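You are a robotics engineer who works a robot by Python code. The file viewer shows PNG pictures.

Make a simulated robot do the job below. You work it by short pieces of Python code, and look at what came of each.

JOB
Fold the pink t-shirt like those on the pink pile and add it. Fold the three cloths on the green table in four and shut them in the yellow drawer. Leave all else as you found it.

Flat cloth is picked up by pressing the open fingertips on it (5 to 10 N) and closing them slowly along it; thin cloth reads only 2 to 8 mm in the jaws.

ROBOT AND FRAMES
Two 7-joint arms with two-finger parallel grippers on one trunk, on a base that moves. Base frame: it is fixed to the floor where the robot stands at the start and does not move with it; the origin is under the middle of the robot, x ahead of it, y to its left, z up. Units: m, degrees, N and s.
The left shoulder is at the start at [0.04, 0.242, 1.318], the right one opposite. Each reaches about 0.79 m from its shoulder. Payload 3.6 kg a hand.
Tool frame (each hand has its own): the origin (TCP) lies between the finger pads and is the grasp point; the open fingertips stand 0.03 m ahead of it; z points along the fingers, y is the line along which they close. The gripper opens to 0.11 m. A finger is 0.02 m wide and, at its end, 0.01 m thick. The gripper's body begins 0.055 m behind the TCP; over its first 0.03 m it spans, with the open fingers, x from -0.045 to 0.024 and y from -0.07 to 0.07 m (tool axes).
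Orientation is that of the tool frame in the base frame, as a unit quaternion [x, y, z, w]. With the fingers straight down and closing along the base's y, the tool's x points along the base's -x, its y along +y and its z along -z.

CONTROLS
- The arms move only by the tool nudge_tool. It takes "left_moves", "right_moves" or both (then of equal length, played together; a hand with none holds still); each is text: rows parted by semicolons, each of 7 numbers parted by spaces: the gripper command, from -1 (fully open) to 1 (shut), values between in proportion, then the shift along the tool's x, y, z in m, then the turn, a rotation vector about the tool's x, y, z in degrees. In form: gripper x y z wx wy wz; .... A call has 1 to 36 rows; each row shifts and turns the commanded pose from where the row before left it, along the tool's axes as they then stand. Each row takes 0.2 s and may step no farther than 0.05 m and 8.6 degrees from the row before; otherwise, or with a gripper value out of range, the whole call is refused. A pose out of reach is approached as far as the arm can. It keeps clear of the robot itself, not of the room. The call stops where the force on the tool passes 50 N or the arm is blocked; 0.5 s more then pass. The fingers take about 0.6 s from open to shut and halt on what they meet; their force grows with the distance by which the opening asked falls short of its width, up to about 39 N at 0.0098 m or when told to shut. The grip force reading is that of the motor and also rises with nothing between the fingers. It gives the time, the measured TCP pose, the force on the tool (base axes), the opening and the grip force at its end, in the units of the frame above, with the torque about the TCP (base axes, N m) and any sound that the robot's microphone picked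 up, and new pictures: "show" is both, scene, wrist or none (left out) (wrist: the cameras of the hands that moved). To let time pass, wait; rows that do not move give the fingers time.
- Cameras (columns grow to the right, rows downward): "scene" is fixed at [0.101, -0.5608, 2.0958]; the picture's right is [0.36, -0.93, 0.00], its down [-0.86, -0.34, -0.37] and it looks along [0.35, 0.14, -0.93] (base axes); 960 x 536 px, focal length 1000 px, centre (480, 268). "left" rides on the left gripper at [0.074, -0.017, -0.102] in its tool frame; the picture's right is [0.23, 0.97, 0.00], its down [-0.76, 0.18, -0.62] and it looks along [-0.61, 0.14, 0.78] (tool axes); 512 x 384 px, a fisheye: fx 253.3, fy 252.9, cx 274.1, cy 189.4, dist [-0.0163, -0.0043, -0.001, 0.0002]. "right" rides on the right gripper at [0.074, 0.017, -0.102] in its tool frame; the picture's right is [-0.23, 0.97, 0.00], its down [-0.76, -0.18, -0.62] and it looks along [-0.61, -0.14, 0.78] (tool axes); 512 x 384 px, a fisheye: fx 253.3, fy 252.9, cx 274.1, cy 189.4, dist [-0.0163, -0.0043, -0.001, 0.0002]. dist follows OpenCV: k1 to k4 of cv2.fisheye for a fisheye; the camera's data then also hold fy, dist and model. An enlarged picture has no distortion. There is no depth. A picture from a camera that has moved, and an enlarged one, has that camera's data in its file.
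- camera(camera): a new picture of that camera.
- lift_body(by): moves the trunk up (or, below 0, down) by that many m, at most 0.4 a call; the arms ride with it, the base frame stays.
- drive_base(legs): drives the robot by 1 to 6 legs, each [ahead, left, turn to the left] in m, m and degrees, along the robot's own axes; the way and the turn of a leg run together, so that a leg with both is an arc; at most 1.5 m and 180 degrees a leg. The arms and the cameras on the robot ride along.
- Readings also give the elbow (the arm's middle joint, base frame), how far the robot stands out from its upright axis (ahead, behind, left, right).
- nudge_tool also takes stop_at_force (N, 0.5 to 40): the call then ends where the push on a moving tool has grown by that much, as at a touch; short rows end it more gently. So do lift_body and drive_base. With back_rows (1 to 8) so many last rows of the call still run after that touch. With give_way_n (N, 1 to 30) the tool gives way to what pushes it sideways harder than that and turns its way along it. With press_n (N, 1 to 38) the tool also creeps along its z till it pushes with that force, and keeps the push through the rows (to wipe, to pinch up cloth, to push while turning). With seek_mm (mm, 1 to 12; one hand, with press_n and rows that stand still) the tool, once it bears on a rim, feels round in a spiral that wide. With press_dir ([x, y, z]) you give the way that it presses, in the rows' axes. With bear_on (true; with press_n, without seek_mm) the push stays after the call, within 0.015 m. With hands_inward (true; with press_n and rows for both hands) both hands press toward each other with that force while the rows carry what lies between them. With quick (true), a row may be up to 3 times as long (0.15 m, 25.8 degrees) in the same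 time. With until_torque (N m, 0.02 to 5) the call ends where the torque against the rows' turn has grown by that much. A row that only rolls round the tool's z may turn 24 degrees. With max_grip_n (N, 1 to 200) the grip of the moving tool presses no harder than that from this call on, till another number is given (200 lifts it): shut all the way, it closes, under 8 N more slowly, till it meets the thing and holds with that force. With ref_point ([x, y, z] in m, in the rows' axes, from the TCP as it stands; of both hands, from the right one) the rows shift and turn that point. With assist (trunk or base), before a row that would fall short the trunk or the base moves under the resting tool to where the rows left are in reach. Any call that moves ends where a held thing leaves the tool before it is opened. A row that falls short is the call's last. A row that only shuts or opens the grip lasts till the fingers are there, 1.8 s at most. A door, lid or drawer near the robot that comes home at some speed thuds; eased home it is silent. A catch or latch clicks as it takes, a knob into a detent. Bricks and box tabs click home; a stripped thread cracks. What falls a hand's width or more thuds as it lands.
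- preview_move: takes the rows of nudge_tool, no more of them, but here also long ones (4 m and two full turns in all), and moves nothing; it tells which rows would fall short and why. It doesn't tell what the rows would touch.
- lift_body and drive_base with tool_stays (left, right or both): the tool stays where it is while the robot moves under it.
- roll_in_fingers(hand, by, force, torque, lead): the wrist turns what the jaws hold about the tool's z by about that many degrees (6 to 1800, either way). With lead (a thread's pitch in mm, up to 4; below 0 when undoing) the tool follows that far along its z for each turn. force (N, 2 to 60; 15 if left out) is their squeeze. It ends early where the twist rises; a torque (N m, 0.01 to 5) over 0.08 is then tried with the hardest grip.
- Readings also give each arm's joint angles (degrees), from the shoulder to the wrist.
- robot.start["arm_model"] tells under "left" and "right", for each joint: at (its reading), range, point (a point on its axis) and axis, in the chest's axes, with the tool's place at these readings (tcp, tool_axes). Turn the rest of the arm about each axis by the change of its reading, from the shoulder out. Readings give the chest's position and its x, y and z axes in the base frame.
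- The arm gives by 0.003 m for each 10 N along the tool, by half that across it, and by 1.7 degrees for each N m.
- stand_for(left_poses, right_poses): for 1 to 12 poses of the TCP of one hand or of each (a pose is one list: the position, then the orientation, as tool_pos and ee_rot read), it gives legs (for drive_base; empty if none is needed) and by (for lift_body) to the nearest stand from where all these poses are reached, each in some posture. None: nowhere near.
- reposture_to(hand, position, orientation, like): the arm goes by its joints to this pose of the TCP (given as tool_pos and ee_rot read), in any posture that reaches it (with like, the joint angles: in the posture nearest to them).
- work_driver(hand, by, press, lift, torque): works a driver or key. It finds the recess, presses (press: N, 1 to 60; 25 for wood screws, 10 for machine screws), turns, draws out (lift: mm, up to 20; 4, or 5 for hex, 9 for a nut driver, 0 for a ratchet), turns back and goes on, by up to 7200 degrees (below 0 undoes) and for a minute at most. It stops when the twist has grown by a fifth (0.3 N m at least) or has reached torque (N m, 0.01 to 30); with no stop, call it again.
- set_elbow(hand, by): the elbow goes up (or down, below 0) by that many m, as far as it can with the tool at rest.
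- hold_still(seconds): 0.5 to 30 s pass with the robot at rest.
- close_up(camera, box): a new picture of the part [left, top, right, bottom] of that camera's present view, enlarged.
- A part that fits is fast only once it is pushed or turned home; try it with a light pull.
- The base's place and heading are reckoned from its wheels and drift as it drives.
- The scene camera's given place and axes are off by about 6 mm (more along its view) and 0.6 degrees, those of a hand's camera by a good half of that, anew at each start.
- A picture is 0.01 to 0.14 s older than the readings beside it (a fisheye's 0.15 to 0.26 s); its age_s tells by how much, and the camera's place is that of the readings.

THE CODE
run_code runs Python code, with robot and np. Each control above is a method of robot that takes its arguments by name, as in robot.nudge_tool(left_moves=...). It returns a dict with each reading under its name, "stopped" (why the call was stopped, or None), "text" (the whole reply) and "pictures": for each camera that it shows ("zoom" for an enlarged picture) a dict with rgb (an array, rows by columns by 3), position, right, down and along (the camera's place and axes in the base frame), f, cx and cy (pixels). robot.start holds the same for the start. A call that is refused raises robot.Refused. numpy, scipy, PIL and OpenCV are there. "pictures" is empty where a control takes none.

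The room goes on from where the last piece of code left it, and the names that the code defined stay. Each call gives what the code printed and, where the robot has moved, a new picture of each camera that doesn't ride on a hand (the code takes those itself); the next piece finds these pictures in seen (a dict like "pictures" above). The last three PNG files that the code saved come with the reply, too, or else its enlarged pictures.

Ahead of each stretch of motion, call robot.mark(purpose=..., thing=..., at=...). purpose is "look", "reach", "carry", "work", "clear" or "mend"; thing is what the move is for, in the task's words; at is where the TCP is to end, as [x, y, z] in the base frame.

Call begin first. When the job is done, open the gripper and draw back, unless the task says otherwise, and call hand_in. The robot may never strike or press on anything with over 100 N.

Request:
begin()

```text
The code runs in /workdir/runs/start0.
time_s: 0.0
left_tool_pos: [0.3496, -0.0199, 1.043]
left_ee_rot: [-0.002, 1.0, 0.002, 0.003]
left_ft_force: [0.0, 0.0, 0.0]
left_torque: [0.0, 0.0, 0.0]
left_gripper_width: 0.11
left_grip_force: 0.0
left_joint angles: [70.4, 9.9, -82.5, 104.6, 110.9, -122.5, 134.1]
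left_elbow: [0.329, 0.2669, 1.2012]
right_tool_pos: [0.2432, -0.3297, 1.02]
right_ee_rot: [-0.003, 1.0, 0.002, 0.001]
right_ft_force: [0.0, 0.0, 0.0]
right_torque: [0.0, 0.0, 0.0]
right_gripper_width: 0.11
right_grip_force: 0.0
right_joint angles: [-11.5, 42.3, 7.5, 143.1, 156.1, 164.1, 138.3]
right_elbow: [0.0102, -0.455, 1.0901]
trunk travel left (down, up): [-0.433, 0.33]
robot x, y, heading: [0.0027, 0.0, 0.1]
stands out: [0.41, 0.27, 0.32, 0.53]
chest position: [0.0202, -0.0002, 1.3192]
chest axes: [[0.9985, 0.0, -0.0554], [0.0, 1.0, 0.0002], [0.0554, -0.0002, 0.9985]]
at 0 s; pictures: scene
```

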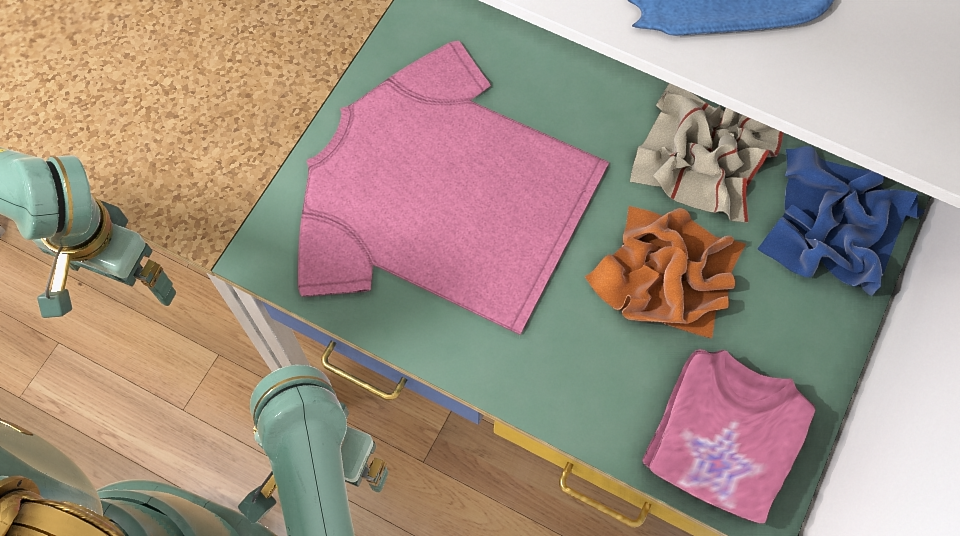

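```python
import numpy as np, json
from PIL import Image
print(robot.start.keys())
print(json.dumps(robot.start["arm_model"], default=str))
S=robot.start['pictures']['scene']
print({k:v for k,v in S.items() if k!='rgb'})
for c in ['left','right']:
    r=robot.camera(camera=c)
    p=r['pictures'][c]
    print({k:v for k,v in p.items() if k!='rgb'})
    Image.fromarray(p['rgb']).resize((1024,768),Image.LANCZOS).save(f'{c}.png')
Image.fromarray(S['rgb']).resize((1920,1072),Image.LANCZOS).save('scene.png')
```

```text
dict_keys(['stopped', 'text', 'time_s', 'left_tool_pos', 'left_ee_rot', 'left_ft_force', 'left_torque', 'left_gripper_width', 'left_grip_force', 'left_joint angles', 'left_elbow', 'right_tool_pos', 'right_ee_rot', 'right_ft_force', 'right_torque', 'right_gripper_width', 'right_grip_force', 'right_joint angles', 'right_elbow', 'trunk travel left (down, up)', 'robot x, y, heading', 'stands out', 'chest position', 'chest axes', 'pictures', 'arm_model'])
{"left": {"at": [70.37, 9.85, -82.46, 104.61, 110.92, -122.48, 134.1], "range": [[-66.0, 170.0], [-23.0, 147.0], [-147.0, 147.0], [2.0, 144.0], [-164.0, 164.0], [-164.0, 164.0], [-172.0, 172.0]], "point": [[0.0196, 0.1739, 0.0002], [0.0196, 0.2419, 0.0002], [0.1064, 0.2579, -0.0308], [0.3151, 0.2668, -0.101], [0.3394, 0.1734, -0.0962], [0.3321, -0.0202, -0.0672], [0.3355, -0.02, -0.1221]], "axis": [[0.0, -1.0, 0.0002], [0.3357, 0.0001, 0.942], [-0.9281, -0.1711, 0.3308], [-0.3116, -0.1294, -0.9413], [0.0368, 0.9883, -0.1481], [-0.6532, 0.5997, 0.4622], [-0.0618, -0.0025, 0.9981]], "slides": [false, false, false, false, false, false, false], "tcp": [0.3439, -0.0197, -0.2569], "tool_axes": [[-0.9981, -0.0026, -0.0618], [-0.0028, 1.0, 0.0023], [0.0618, 0.0025, -0.9981]]}, "right": {"at": [-11.45, 42.3, 7.52, 143.13,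 156.08, 164.11, 138.3], "range": [[-66.0, 170.0], [-23.0, 147.0], [-147.0, 147.0], [2.0, 144.0], [-164.0, 164.0], [-164.0, 164.0], [-172.0, 172.0]], "point": [[0.0196, -0.1735, 0.0003], [0.0196, -0.2415, 0.0003], [0.0058, -0.3045, -0.0676], [0.0027, -0.4543, -0.2291], [0.0887, -0.4241, -0.197], [0.2279, -0.33, -0.0964], [0.231, -0.3299, -0.1513]], "axis": [[0.0, -1.0, 0.0002], [-0.9801, 0.0, 0.1983], [-0.1466, -0.6731, -0.7249], [0.0041, -0.7332, 0.68], [0.7108, 0.4804, 0.5138], [0.5993, 0.6517, -0.465], [0.0572, 0.0025, -0.9984]], "slides": [false, false, false, false, false, false, false], "tcp": [0.2387, -0.3295, -0.2861], "tool_axes": [[-0.9983, -0.0067, -0.0573], [-0.0069, 1.0, 0.0021], [0.0572, 0.0025, -0.9984]]}}
{'position': array([ 0.101 , -0.5608,  2.0958]), 'right': array([ 0.3621, -0.9321,  0.    ]), 'down': array([-0.8643, -0.3358, -0.3745]), 'along': array([ 0.3491,  0.1356, -0.9272]), 'f': 1000.2, 'cx': 480.0, 'cy': 268.0, 'age_s': 0.045}
{'position': array([ 0.275 , -0.0377,  1.1453]), 'right': array([-2.312e-01,  9.729e-01,  2.000e-04]), 'down': array([0.7561, 0.1796, 0.6293]), 'along': array([ 0.6123,  0.1456, -0.7772]), 'f': 253.3, 'cx': 274.1, 'cy': 189.4, 'fy': 252.9, 'dist': array([-0.0163, -0.0043, -0.001 ,  0.0002]), 'model': 'fisheye', 'age_s': 0.215}
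{'position': array([ 0.1695, -0.3125,  1.1201]), 'right': array([0.2195, 0.9757, 0.0026]), 'down': array([ 0.7612, -0.1729,  0.625 ]), 'along': array([ 0.6103, -0.1352, -0.7806]), 'f': 253.3, 'cx': 274.1, 'cy': 189.4, 'fy': 252.9, 'dist': array([-0.0163, -0.0043, -0.001 ,  0.0002]), 'model': 'fisheye', 'age_s': 0.197}
at 0 s; pictures: left.png, right.png, scene.png
```

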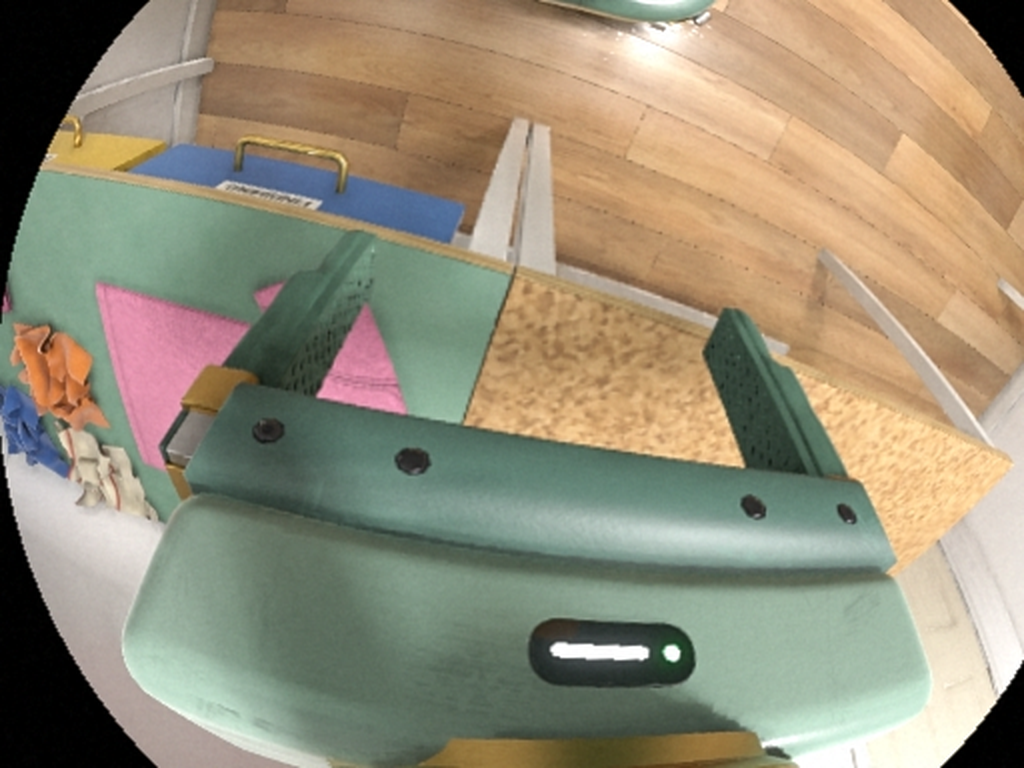

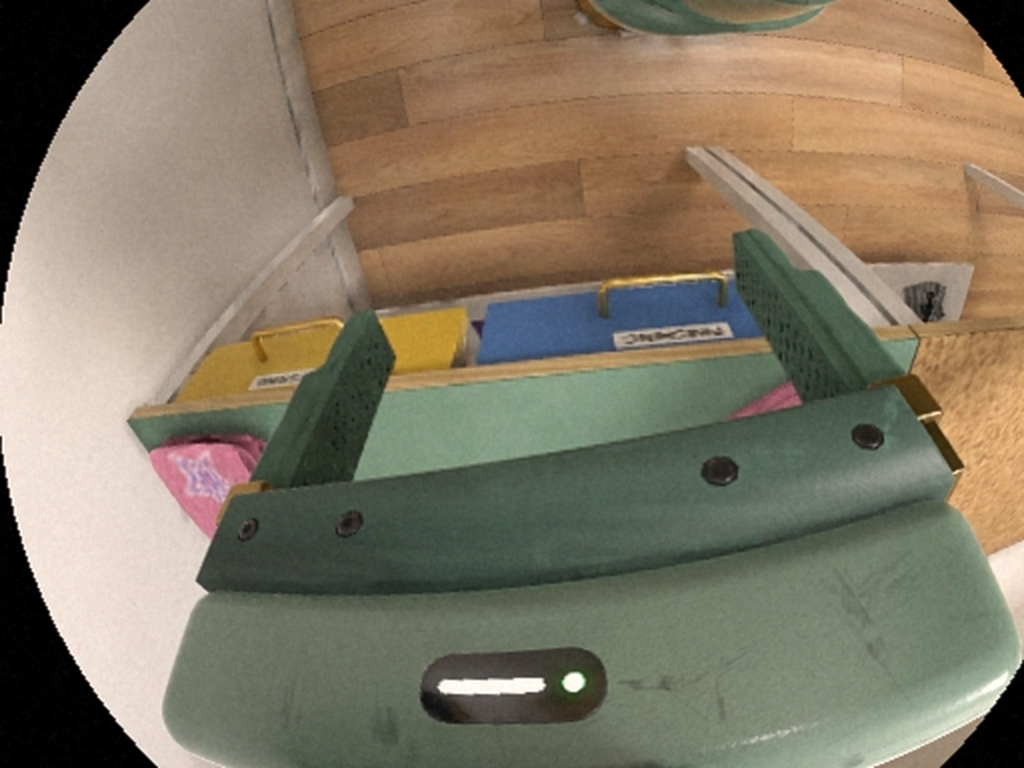

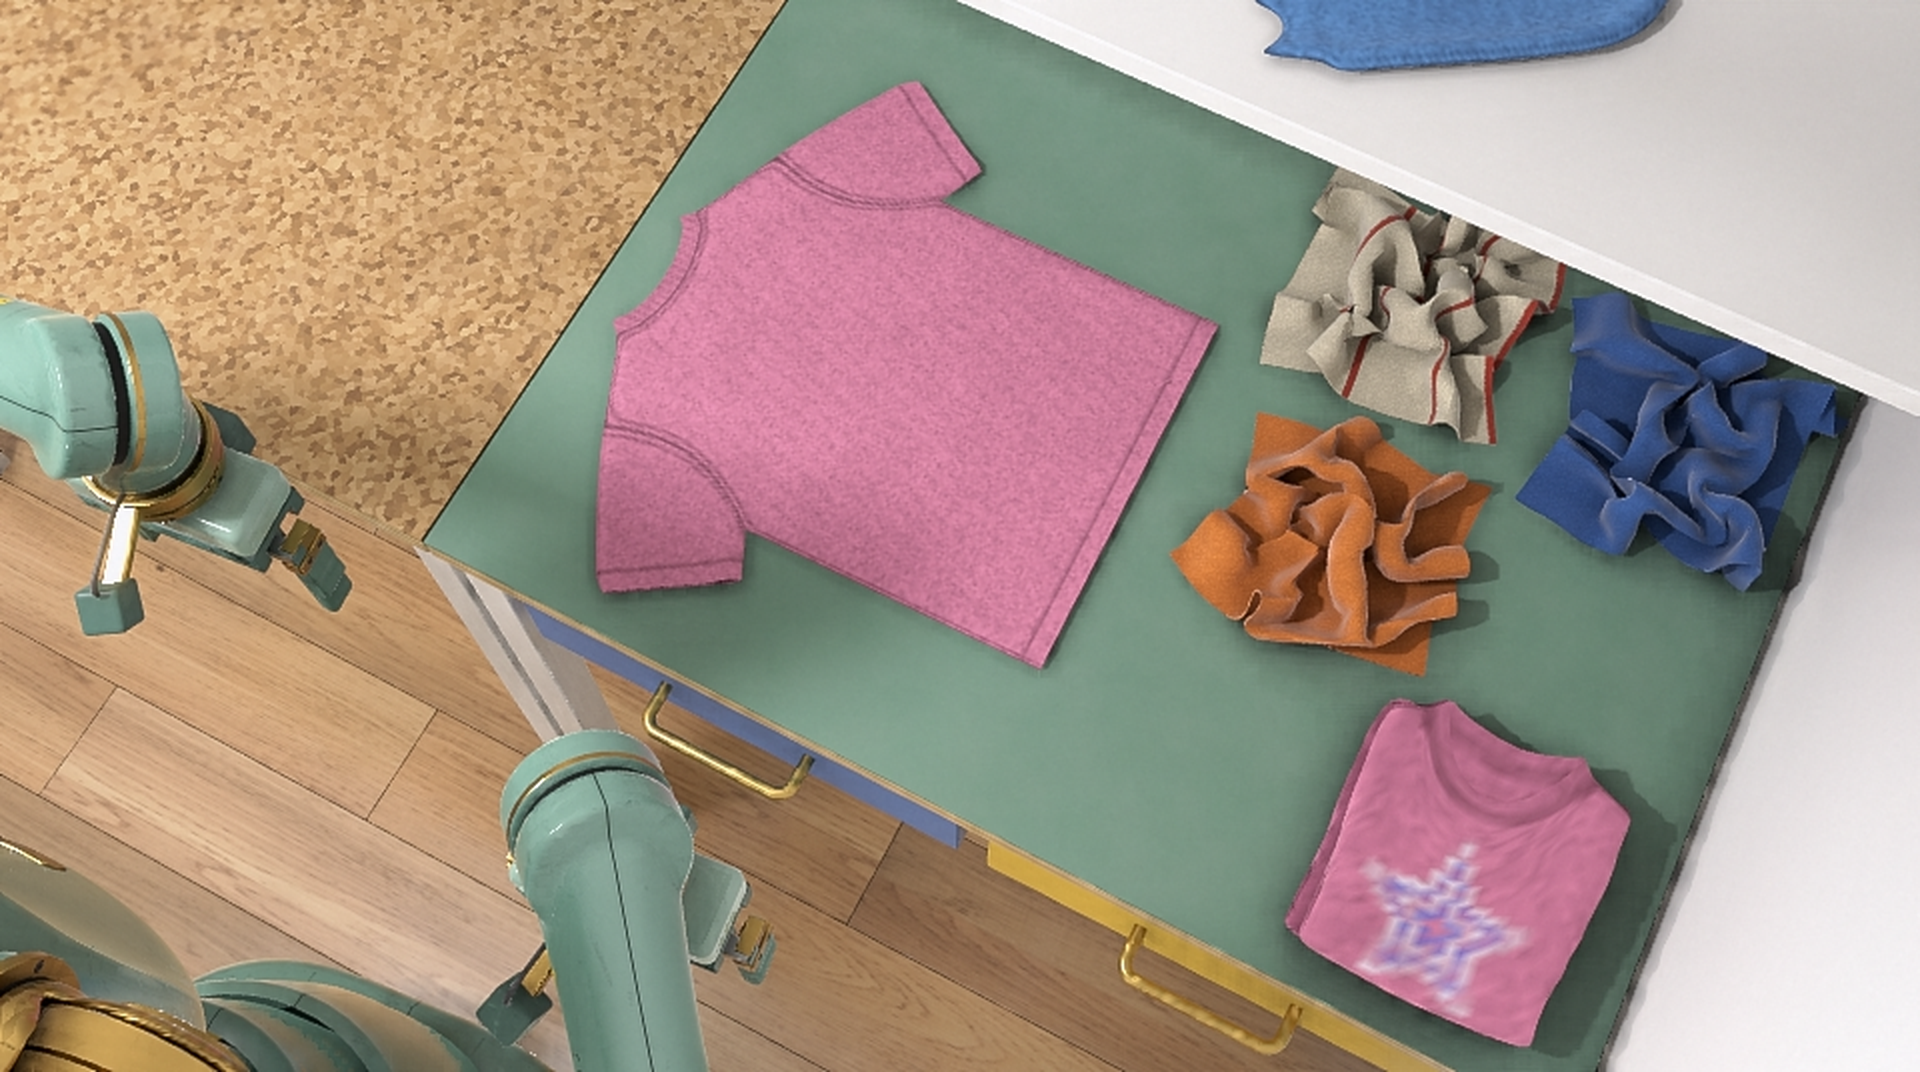

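```python
def zoom(cam,box,name):
    r=robot.close_up(camera=cam,box=box)
    p=r['pictures']['zoom']
    Image.fromarray(p['rgb']).save(name)
    return p
p=zoom('scene',[610,330,860,536],'z1.png'); print(p['rgb'].shape,{k:v for k,v in p.items() if k!='rgb'})
p2=zoom('scene',[570,70,950,350],'z2.png')
p3=zoom('right',[50,120,480,260],'z3.png')
```

```text
(536, 960, 3) {'position': array([ 0.101 , -0.5608,  2.0958]), 'right': array([ 0.3621, -0.9321,  0.    ]), 'down': array([-0.8643, -0.3358, -0.3745]), 'along': array([ 0.3491,  0.1356, -0.9272]), 'f': 2602.4, 'cx': -183.5, 'cy': -161.3, 'age_s': 0.045}
at 0 s; pictures: z1.png, z2.png, z3.png
```

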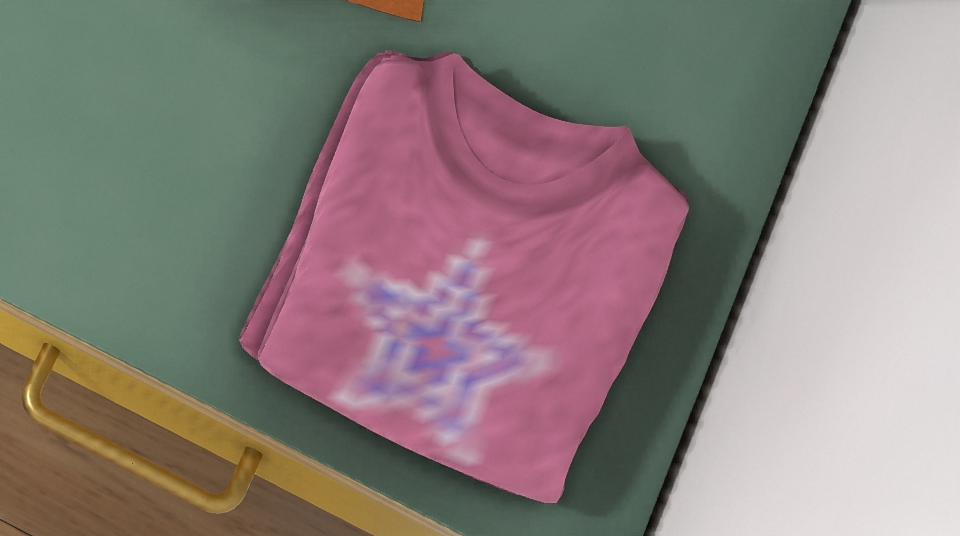

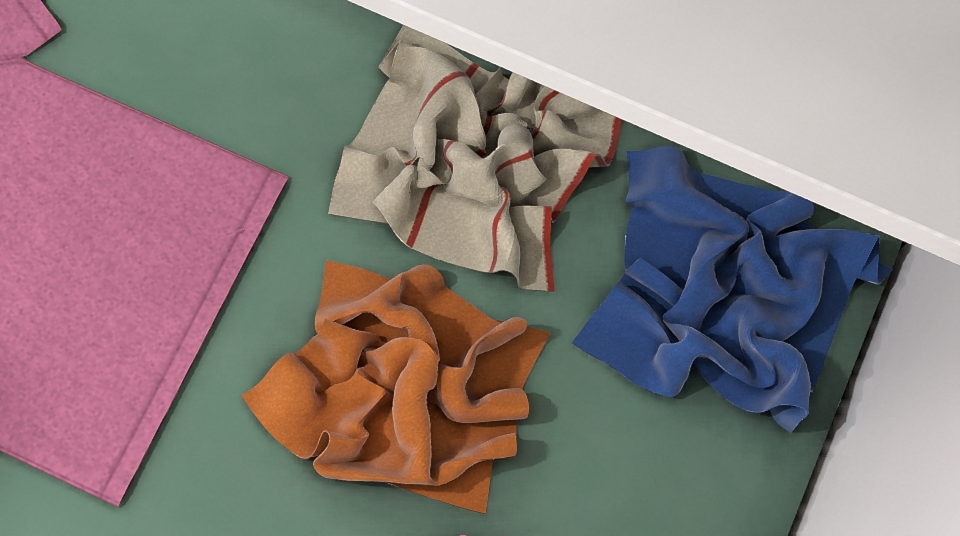

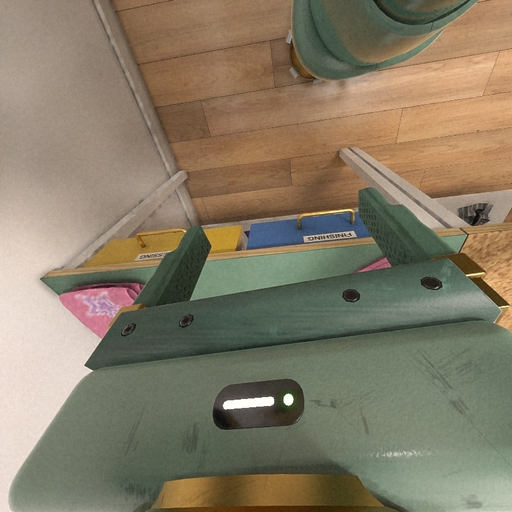

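```python
import cv2
from scipy.spatial.transform import Rotation as Rot
def ray(p,u,v):
    if p.get('model')=='fisheye':
        K=np.array([[p['f'],0,p['cx']],[0,p['fy'],p['cy']],[0,0,1.]])
        x=(u-p['cx'])/p['f']; y=(v-p['cy'])/p['fy']; thd=np.hypot(x,y); th=thd
        k=p['dist']
        for _ in range(20):
            th=thd/(1+k[0]*th**2+k[1]*th**4+k[2]*th**6+k[3]*th**8)
        s=np.sin(th)/max(thd,1e-9)
        d=x*s*p['right']+y*s*p['down']+np.cos(th)*p['along']
    else:
        d=(u-p['cx'])/p['f']*p['right']+(v-p['cy'])/p.get('fy',p['f'])*p['down']+p['along']
    return np.array(p['position']),d/np.linalg.norm(d)
def onz(p,u,v,z):
    o,d=ray(p,u,v); return o+d*(z-o[2])/d[2]
def proj(p,X):
    X=np.asarray(X,float); q=X-p['position']
    x=q@p['right'];y=q@p['down'];z=q@p['along']
    if p.get('model')=='fisheye':
        r=np.hypot(x,y); th=np.arctan2(r,z); k=p['dist']
        thd=th*(1+k[0]*th**2+k[1]*th**4+k[2]*th**6+k[3]*th**8)
        return np.stack([p['cx']+p['f']*thd*x/np.maximum(r,1e-9),p['cy']+p['fy']*thd*y/np.maximum(r,1e-9)],-1)
    return np.stack([p['cx']+p['f']*x/z,p['cy']+p.get('fy',p['f'])*y/z],-1)
def tri(*obs):
    A=np.zeros((3,3));b=np.zeros(3);rs=[]
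    for p,u,v in obs:
        o,d=ray(p,u,v);M=np.eye(3)-np.outer(d,d);A+=M;b+=M@o;rs.append((o,M))
    X=np.linalg.solve(A,b)
    return X.round(4),[round(float(np.linalg.norm(M@(X-o))),4) for o,M in rs]
L0=robot.camera(camera='left')['pictures']['left'];R0=robot.camera(camera='right')['pictures']['right']
print('corner',tri((S,211,273),(R0,917/2,338/2),(L0,515/2,268/2)))
print('corner SL',tri((S,211,273),(L0,515/2,268/2)))
print('corner SR',tri((S,211,273),(R0,917/2,338/2)))
print('hem corner',tri((S,522,333),(L0,97/2,283/2)))
def zoomv(cam,box,name,sc=2):
    r=robot.close_up(camera=cam,box=box)
    p=r['pictures']['zoom']
    im=Image.fromarray(p['rgb']); im.resize((im.width*sc,im.height*sc),Image.LANCZOS).save(name)
    return p
pa=zoomv('right',[60,140,190,270],'z1.png')
pb=zoomv('right',[290,100,420,200],'z2.png')
pc=zoomv('left',[0,40,130,170],'z3.png')
```

```text
corner (array([ 0.446 , -0.0235,  0.8024]), [0.0018, 0.0008, 0.0011])
corner SL (array([ 0.4475, -0.0229,  0.7983]), [0.0011, 0.0011])
corner SR (array([ 0.4441, -0.026 ,  0.8054]), [0.0008, 0.0008])
hem corner (array([ 0.5234, -0.4582,  0.8035]), [0.0039, 0.0039])
at 0 s; pictures: z1.png, z2.png, z3.png
```

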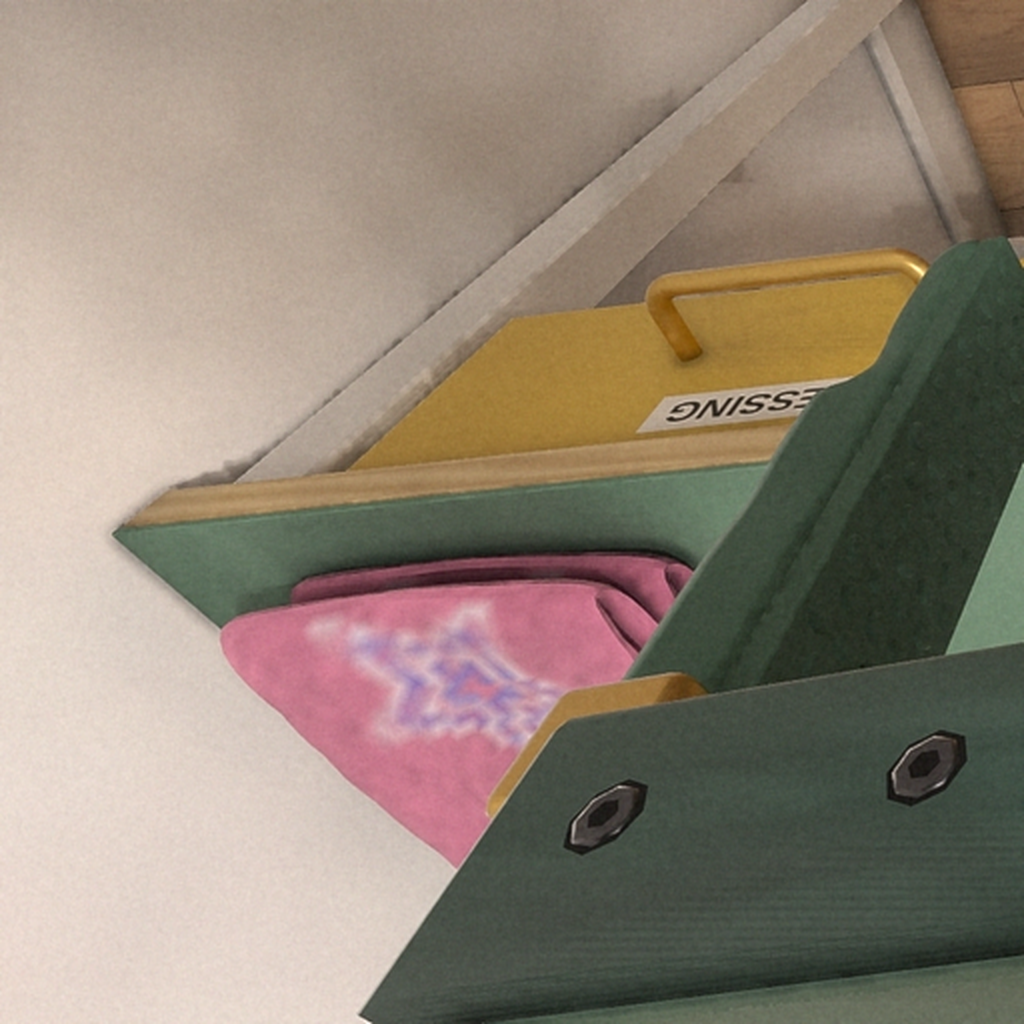

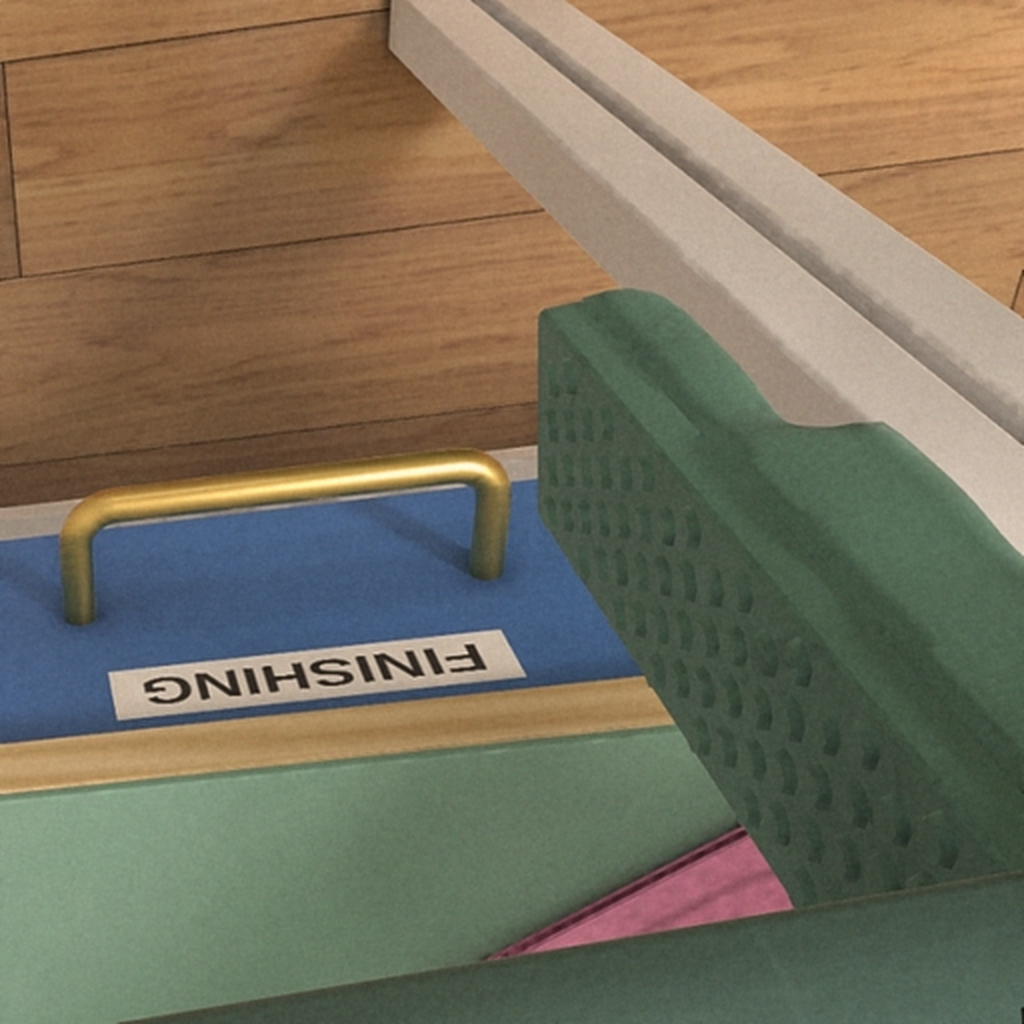

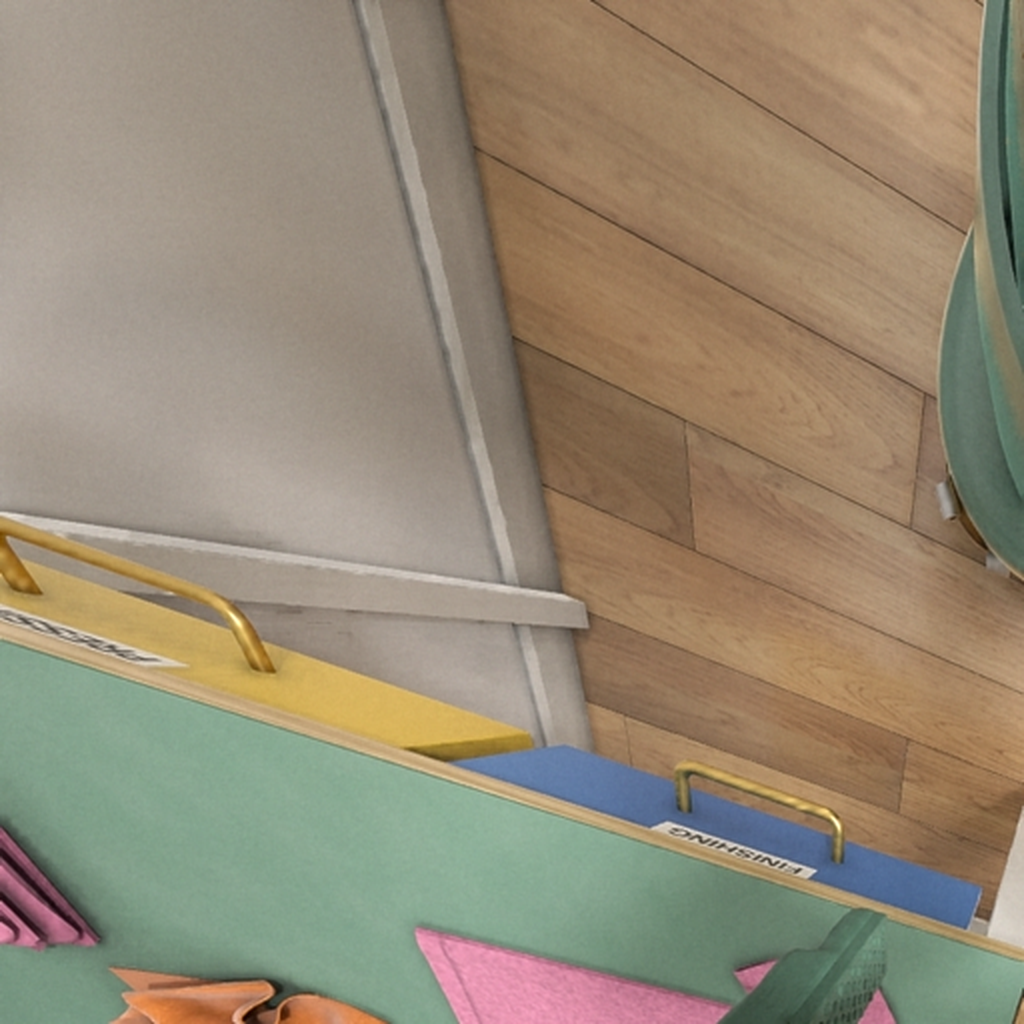

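```python
from PIL import ImageDraw
ZT=0.801
def ortho(p,x0,x1,y0,y1,z=None,res=0.001,grid=0.05,name=None,marks=()):
    z=ZT if z is None else z
    H=int((x1-x0)/res);W=int((y1-y0)/res)
    xs=x1-(np.arange(H)+.5)*res; ys=y1-(np.arange(W)+.5)*res
    X=np.stack(np.broadcast_arrays(xs[:,None],ys[None,:],np.full((1,1),z)),-1)
    uv=proj(p,X).astype(np.float32)
    im=cv2.remap(p['rgb'],uv[...,0],uv[...,1],cv2.INTER_CUBIC)
    I=Image.fromarray(im);d=ImageDraw.Draw(I,'RGBA')
    if grid:
        for x in np.arange(np.ceil(x0/grid)*grid,x1,grid):
            r=(x1-x)/res;d.line([(0,r),(W,r)],fill=(255,255,0,70));d.text((2,r),f'{x:.2f}',fill=(255,255,0,255))
        for y in np.arange(np.ceil(y0/grid)*grid,y1,grid):
            c=(y1-y)/res;d.line([(c,0),(c,H)],fill=(255,255,0,70));d.text((c+2,2),f'{y:.2f}',fill=(255,255,0,255))
    for m in marks:
        r=(x1-m[0])/res;c=(y1-m[1])/res;d.ellipse([c-4,r-4,c+4,r+4],outline=(0,255,255,255),width=2)
    if name:I.save(name)
    return im
ortho(S,0.3,1.15,-1.1,0.2,name='o.png',res=0.0008)
print('yellow handle R foot',tri((S,1294/2,1012/2),(pa,690/2,350/2),(pc,30/2,588/2)))
print('yellow handle L foot',tri((S,1138/2,931/2),(pc,263/2,665/2)))
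print('blue handle feet',tri((S,809/2,761/2),(pb,80/2,615/2),(pc,685/2,807/2)),tri((S,666/2,687/2),(pb,487/2,570/2),(pc,837/2,858/2)))
print('yellow handle R bend',tri((S,1275/2,1046/2),(pa,662/2,288/2)))
print('yellow handle L bend',tri((S,1130/2,972/2),(pa,905/2,262/2),(pc,228/2,610/2)))
print('pile corner near right',tri((p,557,502),(pa,222/2,635/2)))
print('pile corner near left',tri((p,260,360),(pa,597/2,592/2)))
print('yellow front lower left corner',tri((S,990/2,865/2),(pc,530/2,735/2)))
for n,(u,v) in dict(hemN=(1043,667),hemF=(1217,326),pitN=(745,529),pitF=(945,203),cuffN1=(741,580),cuffN2=(601,592),cuffF1=(983,173),cuffF2=(916,82),neckN=(617,322),neckF=(683,217),shN=(607,427),shF=(779,158)).items():
    print(n,onz(S,u/2,v/2,ZT+.003).round(3))
for (u,v) in [(422,546),(787,0),(1450,1070),(1600,1070),(1865,395)]: print(onz(S,u/2,v/2,ZT).round(3))
for (u,v) in [(557,502),(260,360),(688,208),(385,55),(455,55),(627,128)]: print('pile',onz(p,u,v,0.84).round(3))
```

```text
yellow handle R foot (array([ 0.389 , -0.6961,  0.7027]), [0.0086, 0.0054, 0.0033])
yellow handle L foot (array([ 0.3994, -0.5795,  0.7012]), [0.0049, 0.0049])
blue handle feet (array([ 0.4291, -0.3161,  0.7033]), [0.0061, 0.0027, 0.0036]) (array([ 0.4405, -0.1983,  0.706 ]), [0.0046, 0.0016, 0.0038])
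yellow handle R bend (array([ 0.3592, -0.6913,  0.7006]), [0.005, 0.005])
yellow handle L bend (array([ 0.3724, -0.583 ,  0.7001]), [0.0065, 0.0029, 0.0036])
pile corner near right (array([ 0.3936, -0.8237,  0.8357]), [0.0073, 0.0073])
pile corner near left (array([ 0.4048, -0.672 ,  0.8368]), [0.0057, 0.0057])
yellow front lower left corner (array([ 0.4178, -0.463 ,  0.6475]), [0.0056, 0.0056])
hemN [ 0.518 -0.459  0.804]
hemF [ 0.809 -0.486  0.804]
pitN [ 0.538 -0.23   0.804]
pitF [ 0.833 -0.264  0.804]
cuffN1 [ 0.502 -0.243  0.804]
cuffN2 [ 0.459 -0.156  0.804]
cuffF1 [ 0.868 -0.281  0.804]
cuffF2 [ 0.925 -0.204  0.804]
neckN [ 0.654 -0.078  0.804]
neckF [ 0.751 -0.087  0.804]
shN [ 0.574 -0.107  0.804]
shF [ 0.824 -0.133  0.804]
[ 0.446 -0.025  0.801]
[ 0.961 -0.081  0.801]
[ 0.362 -0.791  0.801]
[ 0.396 -0.879  0.801]
[ 0.926 -0.938  0.801]
pile [ 0.386 -0.825  0.84 ]
pile [ 0.399 -0.674  0.84 ]
pile [ 0.546 -0.848  0.84 ]
pile [ 0.568 -0.687  0.84 ]
pile [ 0.581 -0.719  0.84 ]
pile [ 0.575 -0.81   0.84 ]
at 0 s; pictures: o.png
```

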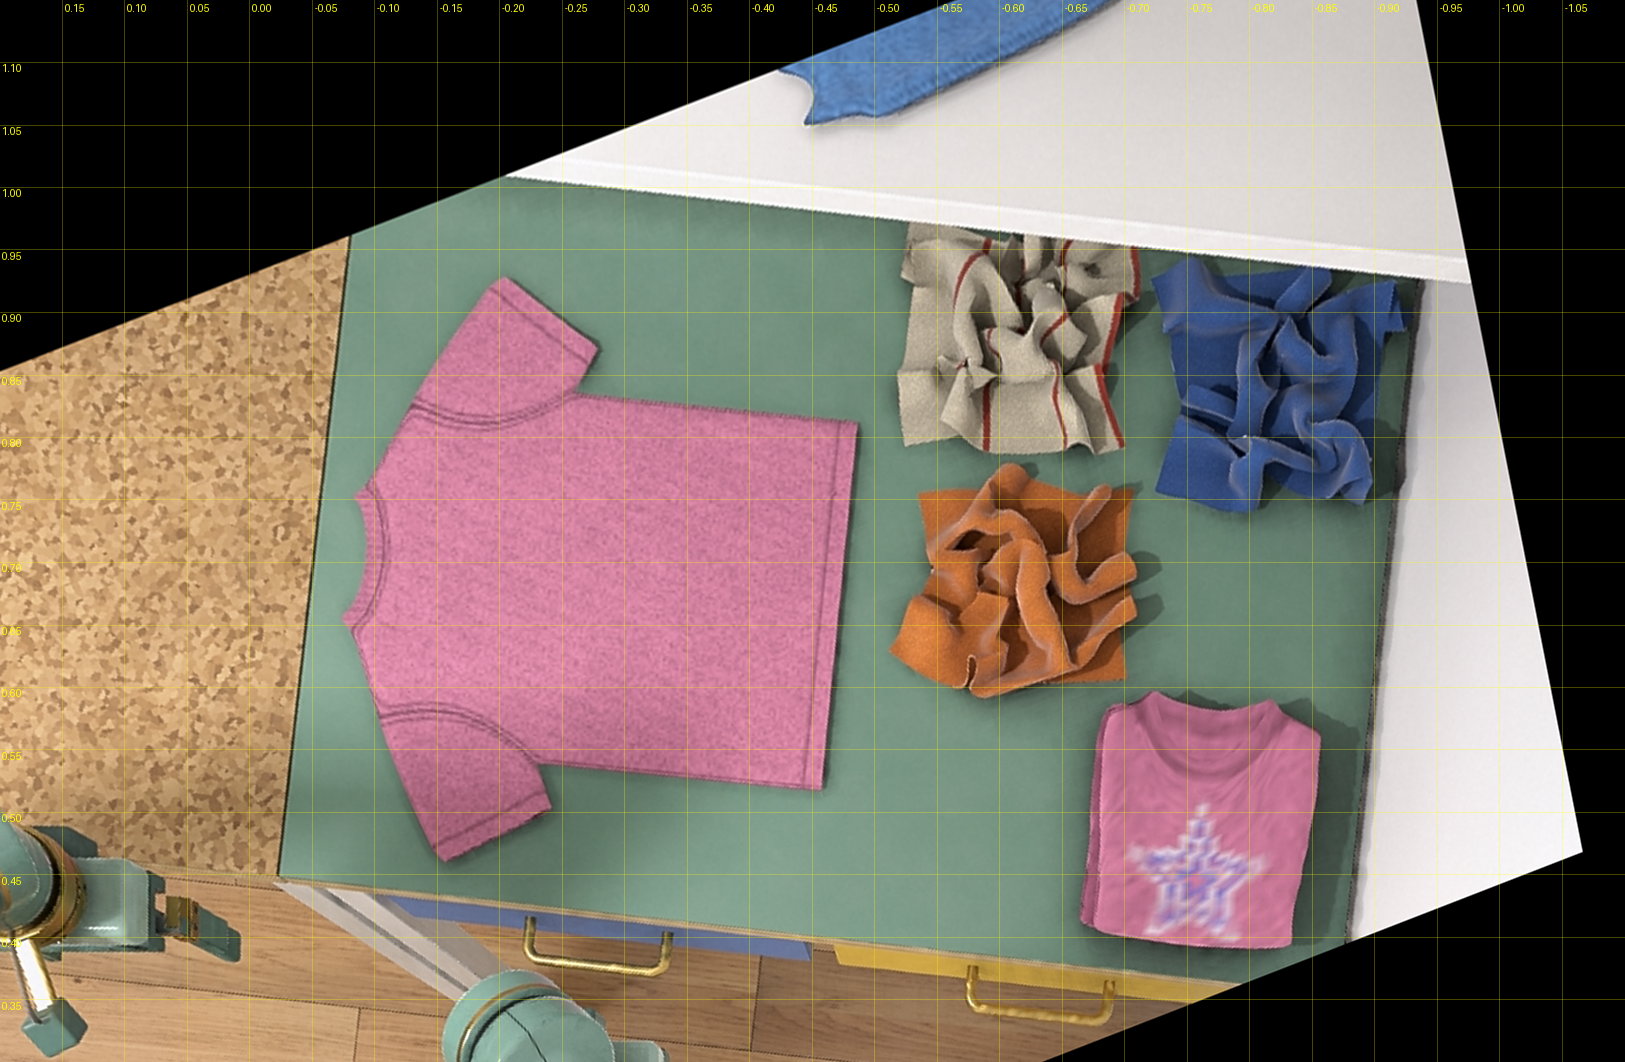

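```python
pd=zoomv('left',[0,150,130,300],'z1.png')
pe=zoomv('scene',[460,0,960,260],'z2.png')
pf=zoomv('scene',[270,20,630,350],'z3.png')
```

```text
at 0 s; pictures: z1.png, z2.png, z3.png
```

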